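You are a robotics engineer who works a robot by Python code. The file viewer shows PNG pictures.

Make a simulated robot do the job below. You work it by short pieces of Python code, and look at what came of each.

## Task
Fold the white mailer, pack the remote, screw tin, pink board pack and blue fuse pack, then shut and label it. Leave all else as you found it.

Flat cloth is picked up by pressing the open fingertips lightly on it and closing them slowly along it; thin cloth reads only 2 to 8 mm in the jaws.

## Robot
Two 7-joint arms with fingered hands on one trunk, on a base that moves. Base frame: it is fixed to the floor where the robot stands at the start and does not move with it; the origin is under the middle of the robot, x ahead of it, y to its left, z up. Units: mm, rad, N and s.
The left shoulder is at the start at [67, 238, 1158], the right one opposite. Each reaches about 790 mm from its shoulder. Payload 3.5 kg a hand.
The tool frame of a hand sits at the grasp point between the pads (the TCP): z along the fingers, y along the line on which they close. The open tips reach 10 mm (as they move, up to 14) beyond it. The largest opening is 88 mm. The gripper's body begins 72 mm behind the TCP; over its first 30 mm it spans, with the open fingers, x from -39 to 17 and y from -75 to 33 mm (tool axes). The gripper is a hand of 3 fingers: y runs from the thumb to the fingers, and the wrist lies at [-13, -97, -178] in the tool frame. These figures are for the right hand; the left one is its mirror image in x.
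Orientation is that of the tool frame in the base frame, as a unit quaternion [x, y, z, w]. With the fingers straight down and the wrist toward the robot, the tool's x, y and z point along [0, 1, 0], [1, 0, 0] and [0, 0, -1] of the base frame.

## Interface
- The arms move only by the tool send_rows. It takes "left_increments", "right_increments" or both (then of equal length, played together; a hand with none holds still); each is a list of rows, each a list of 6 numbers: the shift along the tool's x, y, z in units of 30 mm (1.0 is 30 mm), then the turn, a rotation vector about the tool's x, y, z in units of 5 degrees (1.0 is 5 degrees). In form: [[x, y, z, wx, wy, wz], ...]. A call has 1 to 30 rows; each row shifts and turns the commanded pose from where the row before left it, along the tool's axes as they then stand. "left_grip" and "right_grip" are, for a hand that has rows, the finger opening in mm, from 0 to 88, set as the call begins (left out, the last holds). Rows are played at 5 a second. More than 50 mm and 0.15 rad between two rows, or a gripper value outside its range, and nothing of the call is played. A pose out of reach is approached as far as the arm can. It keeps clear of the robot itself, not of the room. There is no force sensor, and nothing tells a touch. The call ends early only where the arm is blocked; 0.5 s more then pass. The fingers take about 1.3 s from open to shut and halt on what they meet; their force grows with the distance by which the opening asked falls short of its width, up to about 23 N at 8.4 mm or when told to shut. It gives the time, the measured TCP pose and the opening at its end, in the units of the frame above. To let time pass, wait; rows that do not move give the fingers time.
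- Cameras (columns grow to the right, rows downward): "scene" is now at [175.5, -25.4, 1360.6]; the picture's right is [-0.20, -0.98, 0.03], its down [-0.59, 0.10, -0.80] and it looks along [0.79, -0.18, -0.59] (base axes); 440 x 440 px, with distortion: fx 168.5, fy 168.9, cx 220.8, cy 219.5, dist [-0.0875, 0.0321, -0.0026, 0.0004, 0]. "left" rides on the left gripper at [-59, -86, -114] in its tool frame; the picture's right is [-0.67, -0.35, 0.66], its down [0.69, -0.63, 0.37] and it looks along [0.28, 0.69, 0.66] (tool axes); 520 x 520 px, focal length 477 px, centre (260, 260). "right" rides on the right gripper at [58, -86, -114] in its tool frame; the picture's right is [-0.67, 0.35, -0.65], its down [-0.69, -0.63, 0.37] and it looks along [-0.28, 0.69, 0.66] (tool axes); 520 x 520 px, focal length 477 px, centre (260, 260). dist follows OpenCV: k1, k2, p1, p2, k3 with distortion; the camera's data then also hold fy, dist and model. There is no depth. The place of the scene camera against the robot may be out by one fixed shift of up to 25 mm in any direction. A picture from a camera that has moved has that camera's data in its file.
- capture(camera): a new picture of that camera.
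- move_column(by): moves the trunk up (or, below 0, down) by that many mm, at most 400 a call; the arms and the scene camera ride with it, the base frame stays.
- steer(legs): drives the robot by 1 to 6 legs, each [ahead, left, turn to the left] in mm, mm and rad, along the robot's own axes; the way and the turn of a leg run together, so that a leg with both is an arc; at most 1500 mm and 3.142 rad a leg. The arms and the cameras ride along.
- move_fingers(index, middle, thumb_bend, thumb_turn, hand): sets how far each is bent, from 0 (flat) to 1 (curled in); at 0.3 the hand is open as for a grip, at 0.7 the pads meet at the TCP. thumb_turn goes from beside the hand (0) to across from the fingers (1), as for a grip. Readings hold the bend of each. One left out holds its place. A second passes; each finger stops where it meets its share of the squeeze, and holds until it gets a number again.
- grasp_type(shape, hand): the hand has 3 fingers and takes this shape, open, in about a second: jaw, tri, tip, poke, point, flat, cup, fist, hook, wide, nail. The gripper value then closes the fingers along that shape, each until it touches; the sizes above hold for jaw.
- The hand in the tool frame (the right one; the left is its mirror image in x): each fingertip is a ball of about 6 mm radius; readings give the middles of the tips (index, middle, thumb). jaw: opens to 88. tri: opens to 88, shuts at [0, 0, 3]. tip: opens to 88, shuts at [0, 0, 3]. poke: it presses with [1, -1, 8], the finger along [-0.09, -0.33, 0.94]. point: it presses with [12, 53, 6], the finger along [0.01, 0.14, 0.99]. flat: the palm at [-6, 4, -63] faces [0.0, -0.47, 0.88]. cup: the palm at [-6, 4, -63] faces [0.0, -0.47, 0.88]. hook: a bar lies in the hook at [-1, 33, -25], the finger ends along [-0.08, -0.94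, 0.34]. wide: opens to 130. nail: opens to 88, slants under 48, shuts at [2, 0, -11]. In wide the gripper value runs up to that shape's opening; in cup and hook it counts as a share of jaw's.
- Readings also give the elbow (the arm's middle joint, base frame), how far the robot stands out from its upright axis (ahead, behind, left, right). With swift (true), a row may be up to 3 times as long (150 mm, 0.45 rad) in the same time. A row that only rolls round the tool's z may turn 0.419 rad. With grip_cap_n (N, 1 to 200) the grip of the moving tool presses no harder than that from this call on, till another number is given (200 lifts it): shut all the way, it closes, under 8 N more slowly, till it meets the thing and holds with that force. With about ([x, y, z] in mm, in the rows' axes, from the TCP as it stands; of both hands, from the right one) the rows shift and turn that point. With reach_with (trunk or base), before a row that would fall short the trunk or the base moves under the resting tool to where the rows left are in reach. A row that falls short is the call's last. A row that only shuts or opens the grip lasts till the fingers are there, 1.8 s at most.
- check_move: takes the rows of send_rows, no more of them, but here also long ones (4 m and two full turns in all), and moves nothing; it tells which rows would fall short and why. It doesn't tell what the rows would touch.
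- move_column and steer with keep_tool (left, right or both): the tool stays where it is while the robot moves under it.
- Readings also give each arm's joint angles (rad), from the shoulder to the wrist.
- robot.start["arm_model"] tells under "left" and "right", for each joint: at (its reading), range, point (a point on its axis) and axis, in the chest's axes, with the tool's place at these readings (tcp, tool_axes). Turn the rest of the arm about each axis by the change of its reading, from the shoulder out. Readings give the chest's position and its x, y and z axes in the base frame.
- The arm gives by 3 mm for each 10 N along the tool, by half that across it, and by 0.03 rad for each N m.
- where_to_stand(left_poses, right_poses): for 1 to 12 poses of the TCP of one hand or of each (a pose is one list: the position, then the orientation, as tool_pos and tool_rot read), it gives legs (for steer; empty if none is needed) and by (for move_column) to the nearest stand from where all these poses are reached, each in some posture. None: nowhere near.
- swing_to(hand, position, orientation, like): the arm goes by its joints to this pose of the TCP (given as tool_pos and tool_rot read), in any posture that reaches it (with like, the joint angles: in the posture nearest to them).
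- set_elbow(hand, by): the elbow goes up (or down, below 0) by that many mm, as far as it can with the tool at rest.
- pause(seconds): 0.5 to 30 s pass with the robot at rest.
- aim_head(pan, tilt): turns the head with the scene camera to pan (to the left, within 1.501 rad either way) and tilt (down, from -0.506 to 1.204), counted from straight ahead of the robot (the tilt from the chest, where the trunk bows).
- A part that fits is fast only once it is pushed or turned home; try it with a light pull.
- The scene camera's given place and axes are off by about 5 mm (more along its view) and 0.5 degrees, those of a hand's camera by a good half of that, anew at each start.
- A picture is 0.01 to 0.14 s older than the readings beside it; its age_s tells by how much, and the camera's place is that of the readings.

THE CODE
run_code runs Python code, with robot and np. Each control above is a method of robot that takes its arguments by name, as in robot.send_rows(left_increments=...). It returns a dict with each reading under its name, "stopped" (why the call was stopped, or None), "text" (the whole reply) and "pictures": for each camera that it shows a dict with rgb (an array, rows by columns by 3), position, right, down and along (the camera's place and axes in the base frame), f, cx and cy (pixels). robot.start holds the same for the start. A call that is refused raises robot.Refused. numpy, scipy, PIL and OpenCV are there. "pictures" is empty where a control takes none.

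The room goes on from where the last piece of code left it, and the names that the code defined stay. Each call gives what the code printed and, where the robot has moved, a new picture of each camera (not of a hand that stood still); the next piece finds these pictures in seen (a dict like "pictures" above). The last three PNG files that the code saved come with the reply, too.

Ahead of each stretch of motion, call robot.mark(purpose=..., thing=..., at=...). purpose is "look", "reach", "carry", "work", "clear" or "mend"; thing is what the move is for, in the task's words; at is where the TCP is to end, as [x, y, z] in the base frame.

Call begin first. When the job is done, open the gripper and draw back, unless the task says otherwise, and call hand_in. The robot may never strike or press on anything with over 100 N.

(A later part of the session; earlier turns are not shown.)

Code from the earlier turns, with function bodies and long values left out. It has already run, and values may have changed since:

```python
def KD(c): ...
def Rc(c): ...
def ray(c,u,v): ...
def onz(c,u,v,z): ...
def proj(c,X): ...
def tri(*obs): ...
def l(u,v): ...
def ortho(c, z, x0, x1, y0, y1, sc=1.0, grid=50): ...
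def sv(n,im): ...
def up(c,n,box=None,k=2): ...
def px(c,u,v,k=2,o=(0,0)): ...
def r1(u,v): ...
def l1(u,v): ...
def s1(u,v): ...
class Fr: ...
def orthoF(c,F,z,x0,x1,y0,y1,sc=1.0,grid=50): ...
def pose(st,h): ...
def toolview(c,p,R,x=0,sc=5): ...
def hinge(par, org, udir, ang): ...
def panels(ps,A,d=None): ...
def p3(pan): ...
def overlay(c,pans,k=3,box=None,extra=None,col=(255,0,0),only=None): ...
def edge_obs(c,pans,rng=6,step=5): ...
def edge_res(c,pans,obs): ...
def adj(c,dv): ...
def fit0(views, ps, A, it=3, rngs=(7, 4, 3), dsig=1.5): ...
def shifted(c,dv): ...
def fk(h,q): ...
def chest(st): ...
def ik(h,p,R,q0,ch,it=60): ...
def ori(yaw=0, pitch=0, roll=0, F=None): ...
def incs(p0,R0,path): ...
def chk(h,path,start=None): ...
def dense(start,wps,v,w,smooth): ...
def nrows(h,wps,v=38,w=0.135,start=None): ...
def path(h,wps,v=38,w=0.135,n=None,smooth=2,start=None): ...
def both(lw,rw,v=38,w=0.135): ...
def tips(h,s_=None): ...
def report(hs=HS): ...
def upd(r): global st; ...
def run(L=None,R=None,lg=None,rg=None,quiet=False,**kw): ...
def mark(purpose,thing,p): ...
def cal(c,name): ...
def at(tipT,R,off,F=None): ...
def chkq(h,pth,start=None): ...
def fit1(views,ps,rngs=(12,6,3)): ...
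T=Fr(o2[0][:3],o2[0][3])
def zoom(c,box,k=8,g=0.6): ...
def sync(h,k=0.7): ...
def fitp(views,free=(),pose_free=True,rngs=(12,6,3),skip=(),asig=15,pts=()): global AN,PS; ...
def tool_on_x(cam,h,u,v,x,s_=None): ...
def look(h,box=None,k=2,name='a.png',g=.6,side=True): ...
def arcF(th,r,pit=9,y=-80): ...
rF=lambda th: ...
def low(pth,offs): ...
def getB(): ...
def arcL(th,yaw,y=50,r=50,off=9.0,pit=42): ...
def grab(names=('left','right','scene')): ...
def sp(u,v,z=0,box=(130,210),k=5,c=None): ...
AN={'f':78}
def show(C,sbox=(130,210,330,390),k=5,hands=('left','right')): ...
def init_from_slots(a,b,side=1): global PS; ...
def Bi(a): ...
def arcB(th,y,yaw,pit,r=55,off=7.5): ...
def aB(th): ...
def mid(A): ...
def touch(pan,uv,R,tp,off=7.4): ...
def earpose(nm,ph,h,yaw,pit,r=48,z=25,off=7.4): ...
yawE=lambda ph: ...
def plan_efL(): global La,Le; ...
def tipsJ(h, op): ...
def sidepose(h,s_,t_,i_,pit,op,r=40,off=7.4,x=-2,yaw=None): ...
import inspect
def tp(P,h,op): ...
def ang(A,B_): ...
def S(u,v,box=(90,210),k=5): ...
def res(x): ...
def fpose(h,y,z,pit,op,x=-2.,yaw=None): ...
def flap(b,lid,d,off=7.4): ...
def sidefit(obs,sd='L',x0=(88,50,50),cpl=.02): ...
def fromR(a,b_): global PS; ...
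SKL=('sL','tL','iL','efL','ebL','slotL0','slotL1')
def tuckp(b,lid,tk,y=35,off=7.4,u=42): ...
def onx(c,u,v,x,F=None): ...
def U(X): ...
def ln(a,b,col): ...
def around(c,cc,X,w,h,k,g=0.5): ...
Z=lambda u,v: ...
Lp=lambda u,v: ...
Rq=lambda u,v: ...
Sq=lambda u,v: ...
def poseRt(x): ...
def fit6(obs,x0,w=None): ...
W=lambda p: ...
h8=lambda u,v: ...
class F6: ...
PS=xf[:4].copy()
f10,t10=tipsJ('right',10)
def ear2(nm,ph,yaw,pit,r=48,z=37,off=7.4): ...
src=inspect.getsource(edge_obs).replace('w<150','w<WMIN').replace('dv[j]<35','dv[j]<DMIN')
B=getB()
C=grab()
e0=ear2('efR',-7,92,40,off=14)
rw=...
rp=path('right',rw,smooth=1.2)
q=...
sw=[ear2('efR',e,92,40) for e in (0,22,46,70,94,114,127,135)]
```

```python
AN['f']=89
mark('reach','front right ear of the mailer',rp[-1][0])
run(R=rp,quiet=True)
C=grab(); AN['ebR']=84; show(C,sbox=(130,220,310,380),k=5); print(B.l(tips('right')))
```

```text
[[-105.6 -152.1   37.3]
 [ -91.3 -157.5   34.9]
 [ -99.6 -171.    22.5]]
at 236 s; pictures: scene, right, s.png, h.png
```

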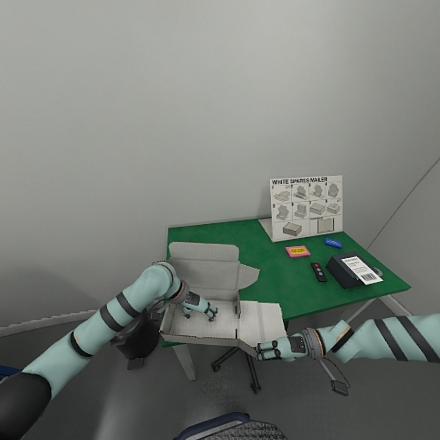

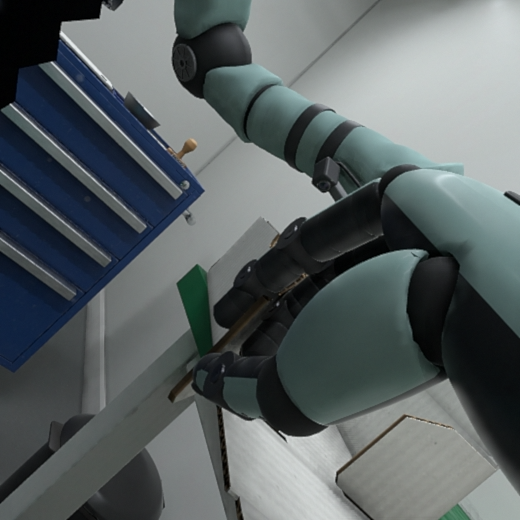

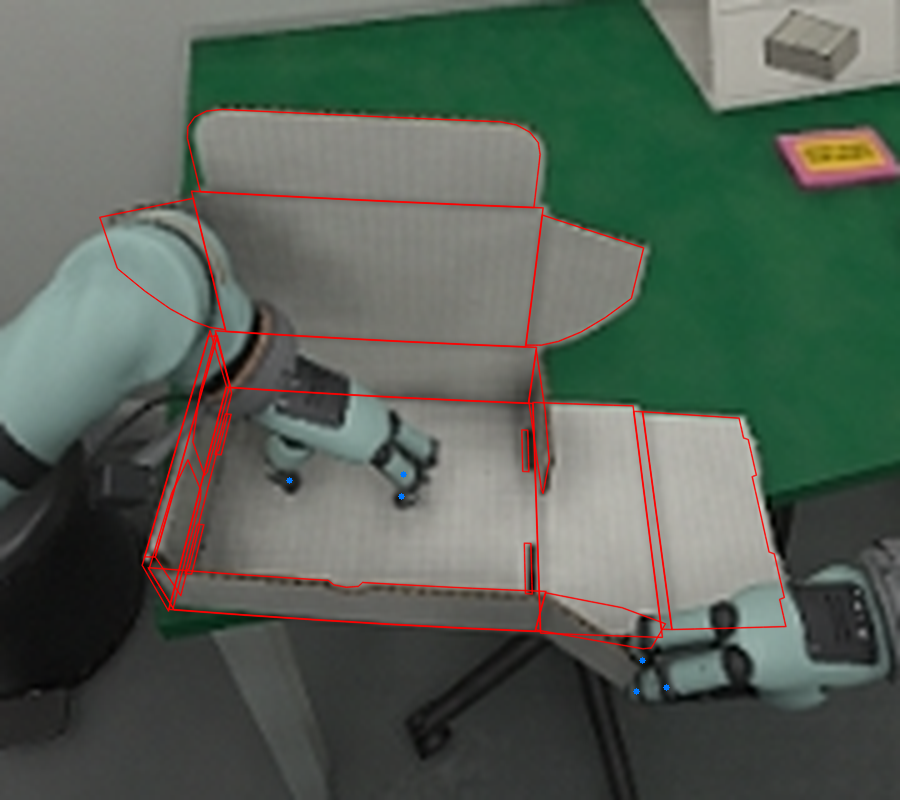

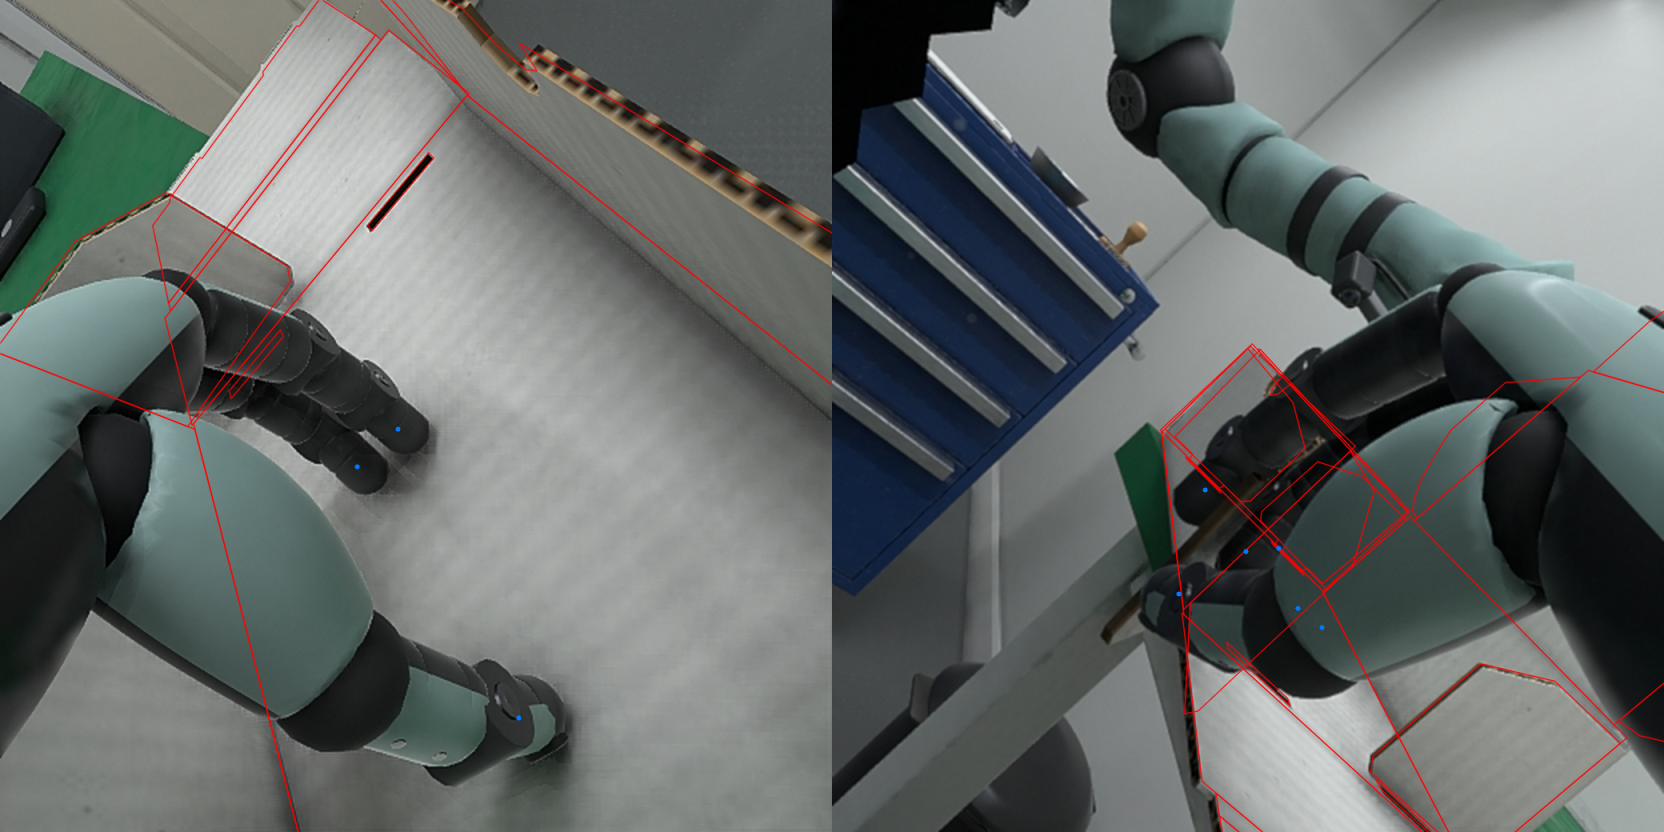

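```python
Re=ori(90,40,0,B); fm=f10.mean(0)
rp=[at([-104,-168,36],Re,fm,B),at([-112,-186,36],Re,fm,B),at([-117,-184,36],Re,fm,B),at([-116,-166,36],Re,fm,B),at([-112,-152,36],Re,fm,B)]
sw=[ear2('efR',e,91,40) for e in (-12,8,28,48,70,94,114,127,135)]
print(chk('right',rp+sw)[:300])
mark('mend','front right ear of the mailer',rp[-1][0])
run(R=rp)
C=grab(); AN['efR']=-14; show(C,sbox=(130,220,310,380),k=5); print(B.l(tips('right')))
```

```text
every row is in reach
right fingertips at the last pose, as now bent (base frame): [[673.0, 415.0, 838.0], [683.0, 402.0, 836.0], [669.0, 395.0, 824.0]]
t 237.4
right T [-247.6   28.5   30.3] err [ 0.1 -0.4 -1.3] [-0.3 -0.1  0.4] open 12.2 wide [0.65, 0.65, 0.64, 1.0] 
   tips [[4.7, 11.3, 2.4], [-8.3, 12.0, 2.8], [0.5, -12.0, 2.2]] -> [[-249.9, 39.5, 35.7], [-237.1, 37.3, 35.9], [-249.9, 21.0, 20.9]] 
   q [0.64, 1.44, -1.5, 2.22, 0.4, 0.53, 0.03] elbow [-364.2 -349.6  302.8]
[[-118.8 -152.9   35.7]
 [-105.8 -152.1   35.9]
 [-114.4 -170.9   20.9]]
at 237 s; pictures: scene, right, s.png, h.png
```

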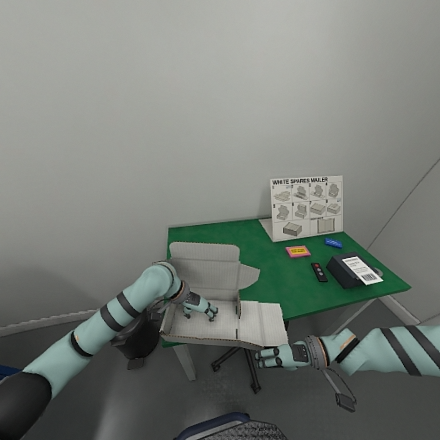

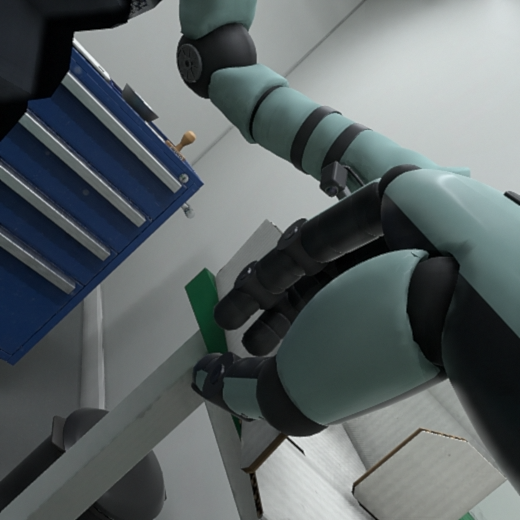

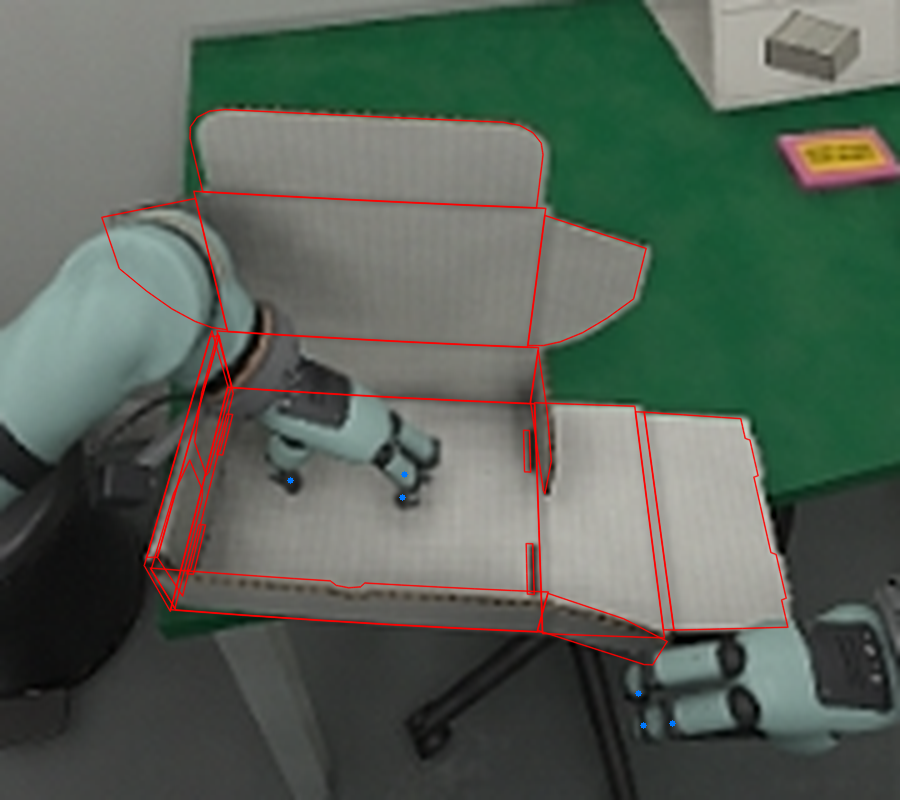

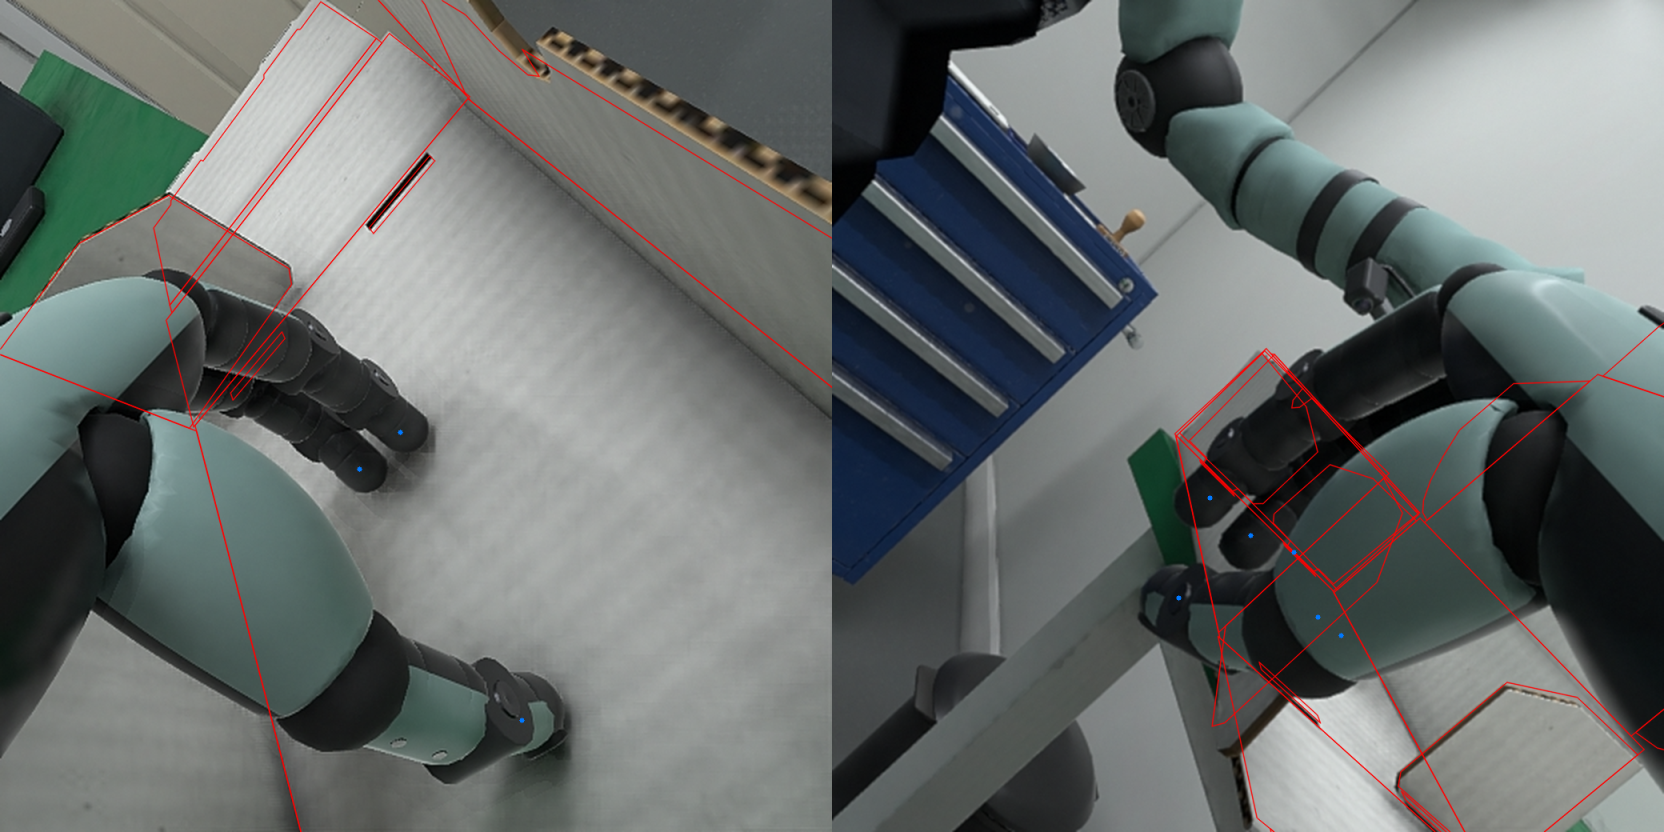

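```python
AN['f']=87
sw=[ear2('efR',e,91,40) for e in (-12,8,28,48,70,94,114,128,137)]
mark('work','fold the front right ear in',sw[-1][0])
run(R=sw)
C=grab(); AN['efR']=139; show(C,sbox=(130,220,310,380),k=5); print(B.l(tips('right')))
```

```text
t 239.7
right T [-145.8   85.    33.7] err [0.  0.5 0.3] [-0.2 -0.2  0.2] open 11.7 wide [0.66, 0.65, 0.64, 1.0] 
   tips [[3.9, 10.0, 2.6], [-8.3, 12.0, 2.8], [0.5, -12.0, 2.2]] -> [[-147.6, 95.0, 38.1], [-135.3, 94.0, 39.3], [-147.9, 77.5, 24.3]] 
   q [0.9, 1.19, -1.5, 1.98, 0.37, 0.44, 0.33] elbow [-288.2 -306.1  274.6]
[[-32.4 -74.9  38.1]
 [-20.2 -73.   39.3]
 [-28.6 -92.   24.3]]
at 240 s; pictures: scene, right, s.png, h.png
```

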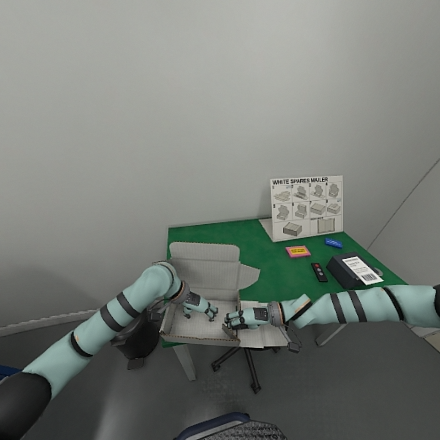

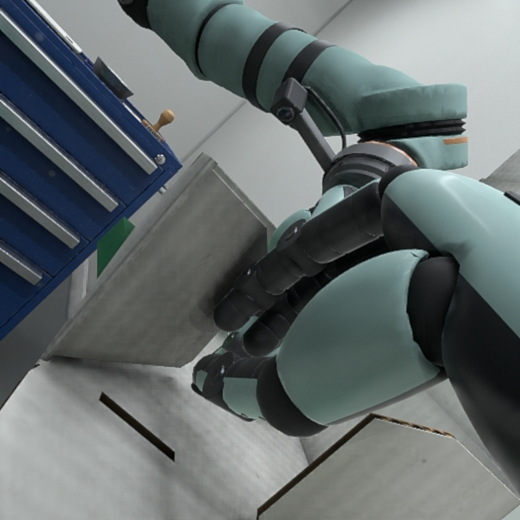

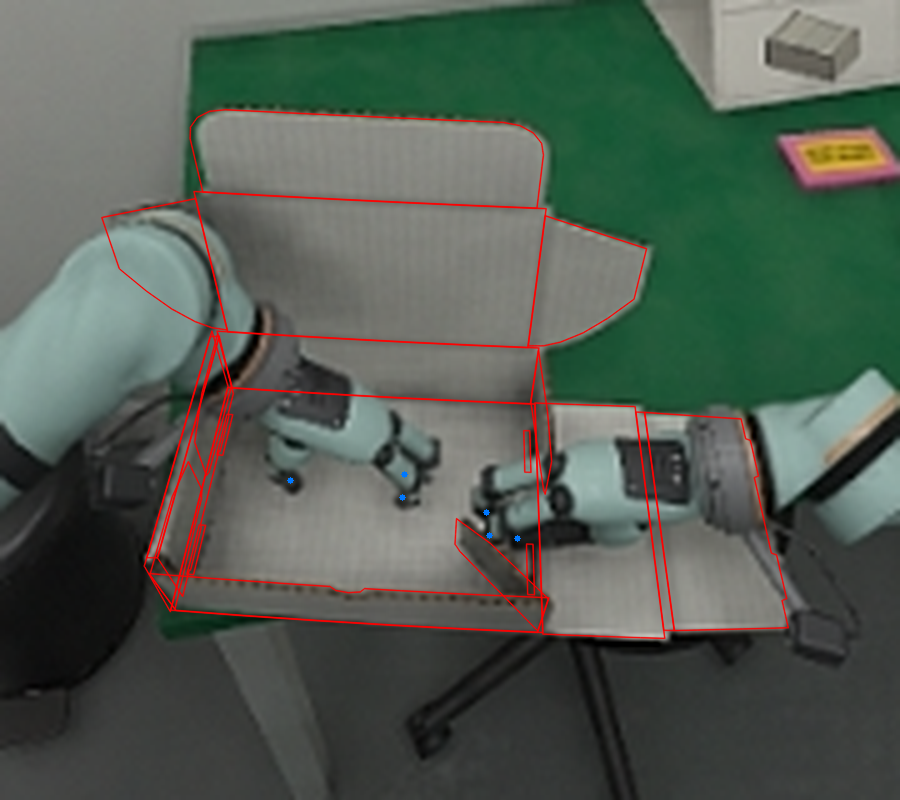

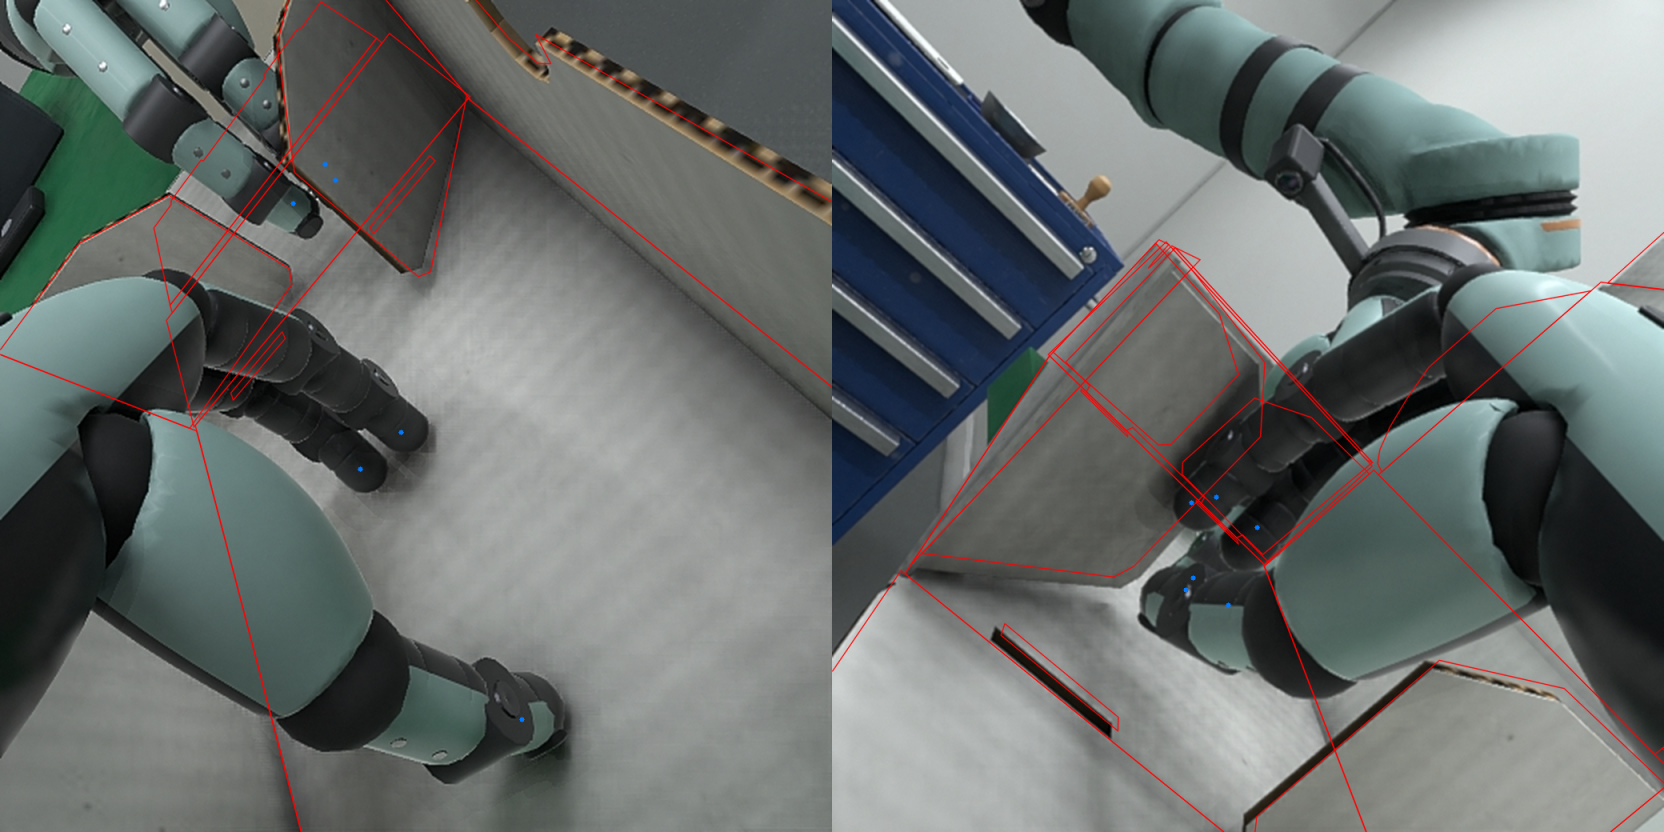

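```python
q=ear2('efR',139.5,91,40)
run(R=[q],quiet=True); upd(robot.pause(seconds=10)); report(('right',))
AN.update(efR=84,ebR=84,sR=0,tR=0,iR=0)
fw=tipsJ('right',130)[0].mean(0)
r1=path('right',[at([-20,-125,44],ori(90,41,0,B),fm,B),at([-26,-290,30],ori(90,47,0,B),fm,B)],smooth=1.5)
under=sidepose('right',-7,0,0,52,130,r=39,x=-28)
r2=path('right',[at([-28,-276,8],ori(90,51,0,B),fw,B),at([-28,-274,-24],ori(90,52,0,B),fw,B),under],start=r1[-1],smooth=1.2)
for q in r1: print(tp(q,'right',10))
for q in r2: print(B.l(q[0]),tp(q,'right',130))
seq=[(0,0,0,52,130,-28),(9,2,2,50.5,130,-28),(20,4,4,49,130,-27),(31,6,6,47,130,-26),(42,7.5,7.5,45,130,-24),(51,9,9,43.5,130,-21),(57,9.5,9.5,42.5,130,-18)]
SR1=[sidepose('right',s,t,i,p,op,r=39,x=x) for s,t,i,p,op,x in seq]
for q in SR1: print(B.l(q[0]),tp(q,'right',130),T.l(q[0]+q[1]@tipsJ('right',130)[1]))
print(len(r1+r2+SR1),chk('right',r1+r2+SR1)[:400])
```

```text
right T [-145.7   85.5   34. ] err [ 1.  -1.   0.7] [-0.1 -0.3  0.2] open 10.7 wide [0.65, 0.65, 0.64, 1.0] 
   tips [[5.1, 11.1, 3.5], [-8.3, 12.0, 2.8], [0.5, -12.0, 2.2]] -> [[-148.4, 97.1, 38.4], [-135.3, 94.4, 39.6], [-147.8, 78.0, 24.6]] 
   q [0.9, 1.19, -1.5, 1.99, 0.38, 0.43, 0.33] elbow [-289.9 -305.7  274.8]
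(array([-24.5, -93.8,  40.3]), array([ -26.4, -111.4,   26.8]))
(array([ -21.1, -129.9,   42.6]), array([ -23.2, -147.3,   28.8]))
(array([ -21.5, -166.2,   40.5]), array([ -23.6, -183.3,   26.4]))
(array([ -22.8, -202.6,   37.4]), array([ -25. , -219.4,   22.9]))
(array([ -24.1, -239. ,   34.3]), array([ -26.3, -255.5,   19.4]))
(array([ -25.5, -275.4,   31.2]), array([ -27.6, -291.5,   16. ]))
(array([ -26., -290.,   30.]), array([ -28.2, -305.9,   14.6]))
[ -28.7 -303.     4.6] (array([ -26.5, -264.1,   65.2]), array([ -28.7, -360. ,  -39.7]))
[ -29.5 -307.9  -28.2] (array([ -27.3, -270.7,   33.4]), array([ -29.5, -363.6,  -74.2]))
[ -30.1 -310.4  -61.1] (array([ -27.9, -274.9,    1.4]), array([ -30.1, -364.9, -108.6]))
[ -30.2 -299.1  -84.2] (array([ -28. , -264.4,  -21.1]), array([ -30.2, -352.9, -132.3]))
[ -30.3 -268.3  -86.1] (array([ -28.2, -233.7,  -23. ]), array([ -30.3, -322.1, -134.3]))
[ -30.4 -255.   -85.8] (array([ -28.2, -220.4,  -22.7]), array([ -30.4, -308.8, -134. ]))
[ -30.5 -256.8  -71.9] (array([ -28.4, -222.1,   -8.8]), array([ -30.5, -310.6, -120.1])) [-201.3 -134.4 -120.1]
[ -30.7 -258.2  -49.9] (array([ -28.5, -221.9,   12.2]), array([ -30.7, -313.2,  -96.7])) [-202.  -137.   -96.7]
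[ -29.9 -254.3  -24.5] (array([ -27.7, -216.4,   36.7]), array([ -29.9, -310.6,  -69.9])) [-200.6 -134.6  -69.9]
[ -29.  -245.7   -0.5] (array([ -26.9, -205.7,   59.3]), array([ -29. , -303.5,  -43.8])) [-198.1 -127.9  -43.8]
[ -27.1 -232.8   20.2] (array([ -25. , -190.8,   78.6]), array([ -27.1, -292.1,  -21.1])) [-193.6 -117.3  -21.1]
[ -24.1 -219.    34.6] (array([ -22. , -175.4,   91.9]), array([ -24.1, -279.3,   -5.2])) [-187.7 -105.6   -5.2]
[ -21.2 -209.2   42.3] (array([ -19. , -164.6,   98.8]), array([ -21.2, -270.2,    3.6])) [-182.7  -97.4    3.6]
20 every row is in reach
right fingertips at the last pose, as now bent (base frame): [[615.0, 305.0, 849.0], [628.0, 298.0, 849.0], [611.0, 287.0, 834.0]]
at 250 s; pictures: scene
```

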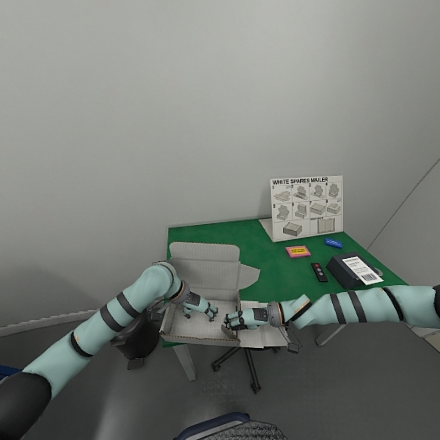

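```python
mark('reach','right side wall of the mailer',r2[-1][0])
run(R=r1,quiet=True); run(R=r2,rg=130)
C=grab(); show(C,sbox=(150,230,330,390),k=5); print(B.l(tips('right')))
```

```text
t 253.7
right T [-186.1  -80.5  -86. ] err [ 1.9 -0.  -0.2] [-0.1 -0.2  0.2] open 129.7 wide [0.13, 0.15, 0.0, 1.0] 
   tips [[4.6, 69.8, -11.3], [-10.4, 70.8, -11.0], [0.1, -70.4, -11.6]] -> [[-182.9, -46.2, -24.1], [-168.1, -48.8, -23.4], [-198.2, -131.7, -134.3]] 
   q [0.61, 1.1, -1.58, 1.25, -0.04, 1.51, -0.09] elbow [-336.2 -307.4  214.5]
[[ -33.5 -220.5  -24.1]
 [ -18.5 -219.5  -23.4]
 [ -28.2 -307.1 -134.3]]
at 254 s; pictures: scene, right, s.png, h.png
```

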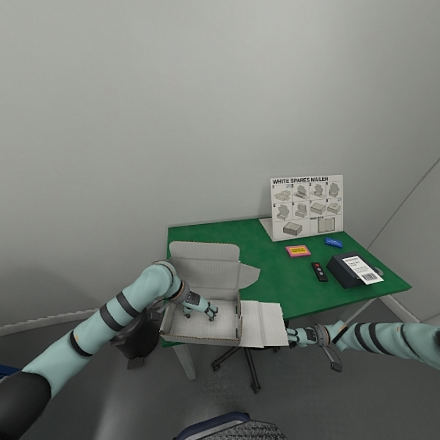

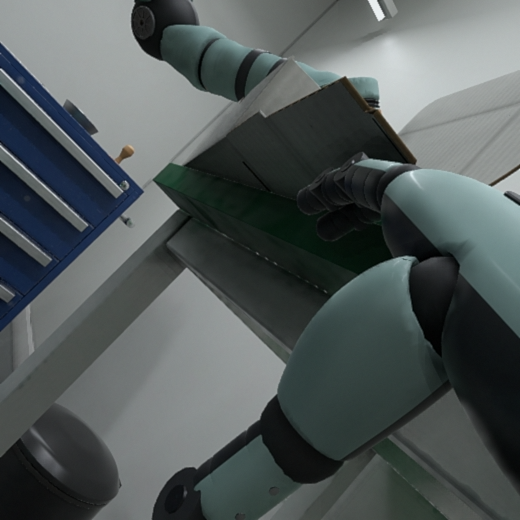

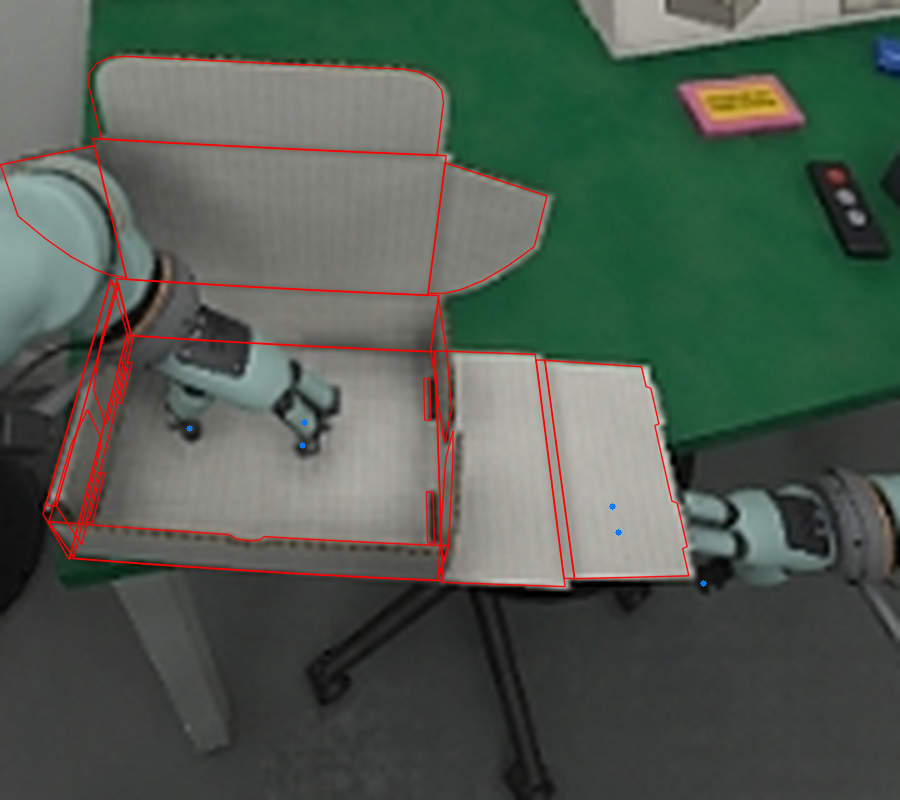

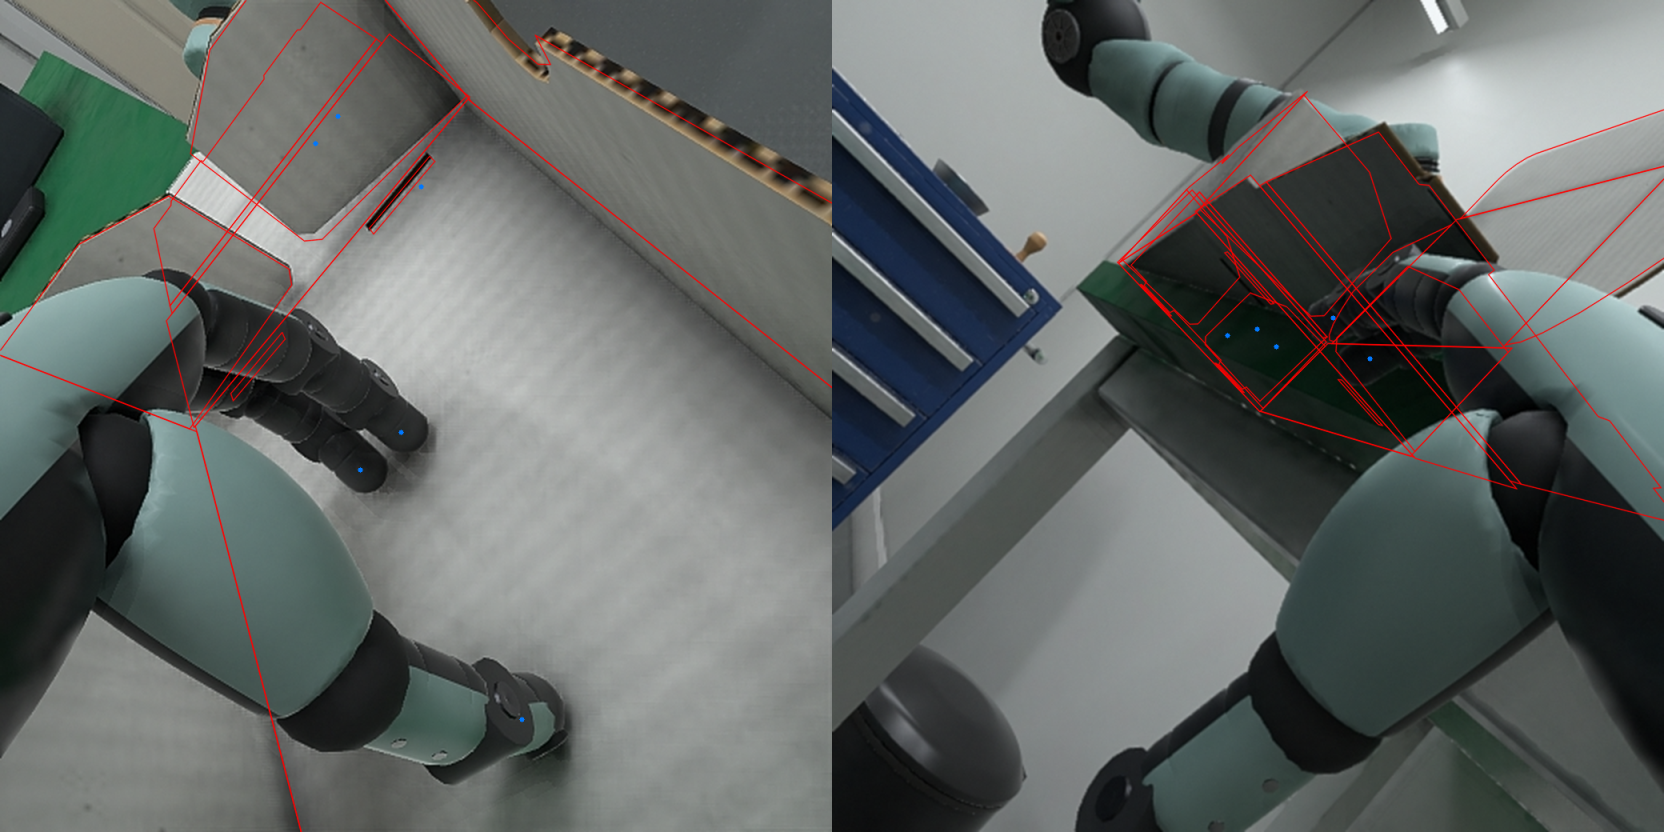

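```python
mark('work','fold the right side wall of the mailer',SR1[-1][0])
run(R=SR1)
C=grab(); AN.update(sR=57,tR=9.5,iR=9.5,efR=86,ebR=87); show(C,sbox=(150,230,330,390),k=5); print(B.l(tips('right')))
```

```text
t 255.7
right T [-166.5  -38.3   44.8] err [ 1.8 -0.2  2.5] [ 0.  -0.  -0.1] open 129.5 wide [0.13, 0.14, 0.0, 1.0] 
   tips [[4.6, 69.8, -11.3], [-9.0, 72.3, -10.7], [0.1, -71.1, -13.2]] -> [[-160.6, 5.3, 100.3], [-146.9, 4.3, 101.6], [-181.2, -97.8, 6.4]] 
   q [0.86, 1.48, -1.6, 1.92, 0.18, 0.9, 0.24] elbow [-342.6 -340.5  328.9]
[[ -23.9 -165.2  100.3]
 [ -10.3 -162.9  101.6]
 [ -19.6 -270.3    6.4]]
at 256 s; pictures: scene, right, s.png, h.png
```

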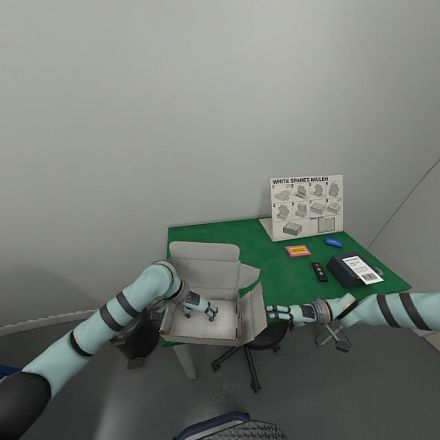

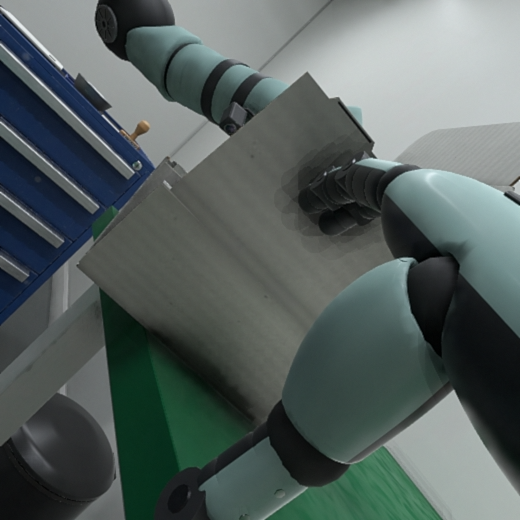

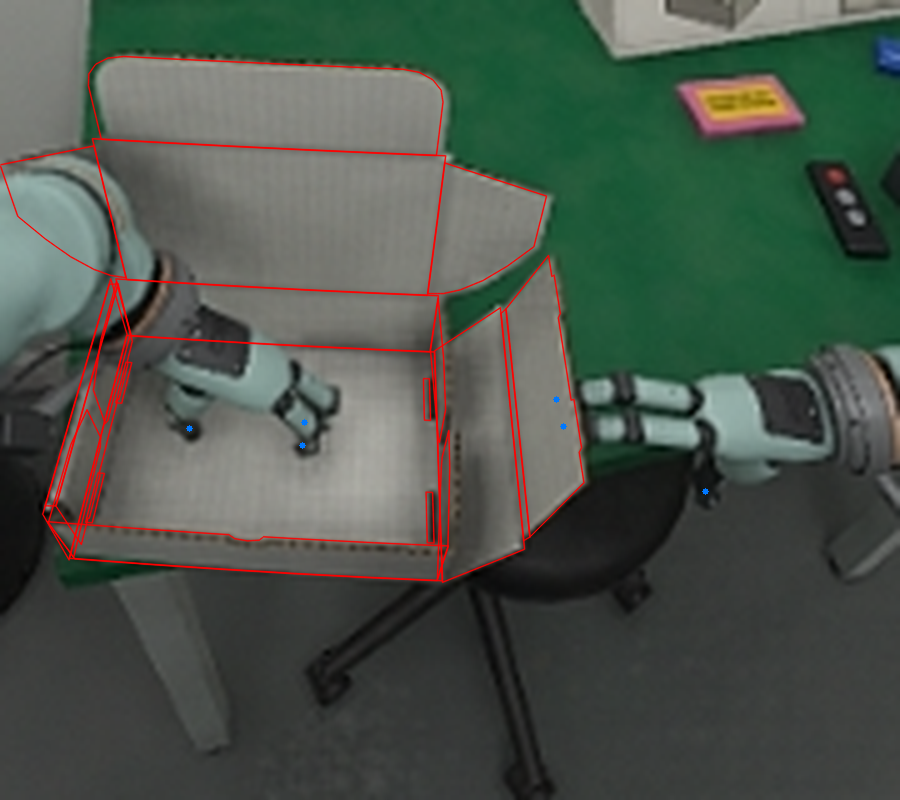

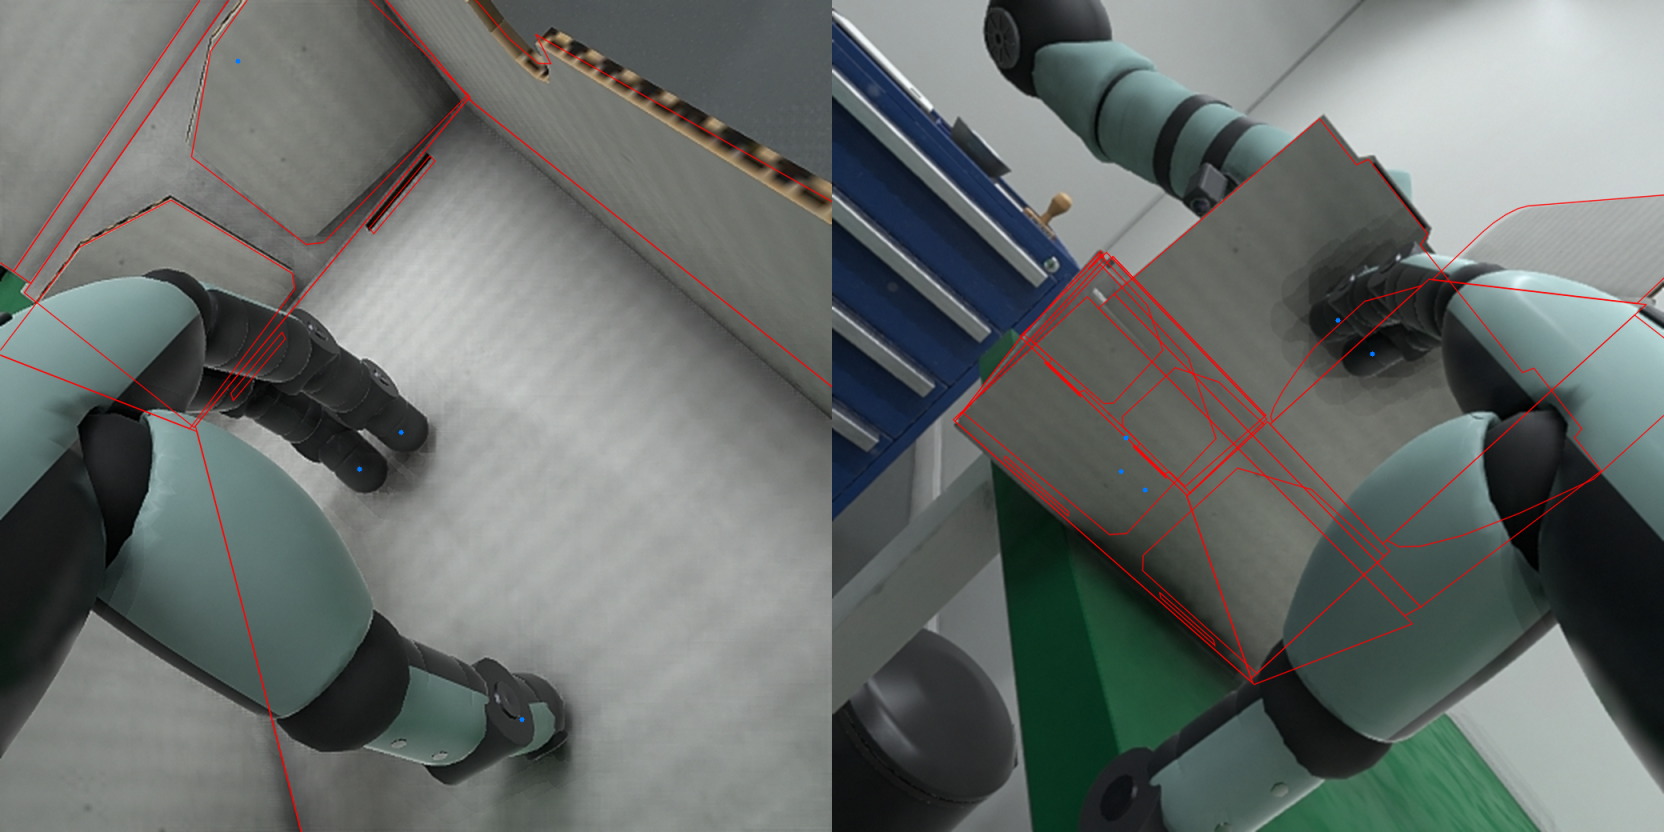

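```python
seq=[(62,10,10,41.5,116,-16),(68,10.5,10.5,39.5,99,-14),(75,11,11,37.5,82,-12),(81,12,12,35,65,-11),(86,13,13,32.5,50,-10),(89,17,16,30,46,-10),(90,25,23,27,46,-10),(90,33,31,24,46,-10),(89.5,40,38,20.5,46,-10),(89,46,44,17,46,-10)]
P=[sidepose('right',s,t,i,p,op,r=40,x=x) for s,t,i,p,op,x in seq]
for q,s in zip(P,seq): print(s,B.l(q[0]),tp(q,'right',s[4]))
print(chk('right',P)[:200])
mark('work','fold the right side wall of the mailer',P[-1][0])
run(R=P,rg=46)
C=grab(); AN.update(sR=89,tR=46,iR=44,efR=91,ebR=90); show(C,sbox=(150,230,330,390),k=5); print(B.l(tips('right')),B.l(tips('left')))
```

```text
(62, 10, 10, 41.5, 116, -16) [ -19.2 -199.2   57.8] (array([ -17. , -155.1,  104.6]), array([ -19.2, -251.9,   20.6]))
(68, 10.5, 10.5, 39.5, 99, -14) [ -17.1 -185.7   73.6] (array([ -15. , -143. ,  109.2]), array([ -17.1, -229.5,   39.4]))
(75, 11, 11, 37.5, 82, -12) [ -15.1 -167.6   86.4] (array([ -13. , -128.5,  112.8]), array([ -15.1, -203.9,   56.4]))
(81, 12, 12, 35, 65, -11) [ -14.1 -148.4   94.9] (array([ -12. , -115. ,  114.3]), array([ -14.1, -178.8,   71. ]))
(86, 13, 13, 32.5, 50, -10) [ -13.1 -131.5  100.7] (array([ -10.9, -103.4,  114.3]), array([ -13.1, -156.4,   81.8]))
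(89, 17, 16, 30, 46, -10) [ -13.  -119.2  101. ] (array([-10.9, -92.2, 112.3]), array([ -13. , -143.1,   84.2]))
(90, 25, 23, 27, 46, -10) [ -12.9 -107.7   96.5] (array([-10.7, -80.1, 106.4]), array([ -12.9, -132.5,   81. ]))
(90, 33, 31, 24, 46, -10) [-12.7 -99.5  89.5] (array([-10.6, -71.4,  97.9]), array([ -12.7, -125. ,   75.3]))
(89.5, 40, 38, 20.5, 46, -10) [-12.5 -95.2  82.5] (array([-10.4, -66.6,  89.1]), array([ -12.5, -121.5,   69.9]))
(89, 46, 44, 17, 46, -10) [-12.4 -93.3  76. ] (array([-10.3, -64.4,  80.9]), array([ -12.4, -120.3,   65. ]))
every row is in reach
right fingertips at the last pose, as now bent (base frame): [[709.0, 446.0, 909.0], [722.0, 441.0, 909.0], [645.0, 327.0, 869.0]]
t 258.2
right T [-131.    72.4   82.7] err [ 1.5 -0.1  6.7] [-0.3 -0.1  0.3] open 43.7 wide [0.45, 0.5, 0.53, 1.0] 
   tips [[4.8, 34.1, 2.9], [-9.4, 28.7, 3.0], [0.3, -19.7, 0.4]] -> [[-127.9, 106.1, 89.7], [-115.3, 97.8, 88.1], [-135.6, 54.2, 76.7]] 
   q [1.61, 1.25, -1.98, 2.19, 0.3, 0.03, 0.97] elbow [-238.1 -278.   404. ]
[[ -15.9  -59.5   89.7]
 [  -1.6  -64.6   88.1]
 [ -11.1 -111.7   76.7]] [[ -1.8 -23.9   7.5]
 [ 13.3 -23.4   8.8]
 [  4.3  49.3   8.1]]
at 258 s; pictures: scene, right, s.png, h.png
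```

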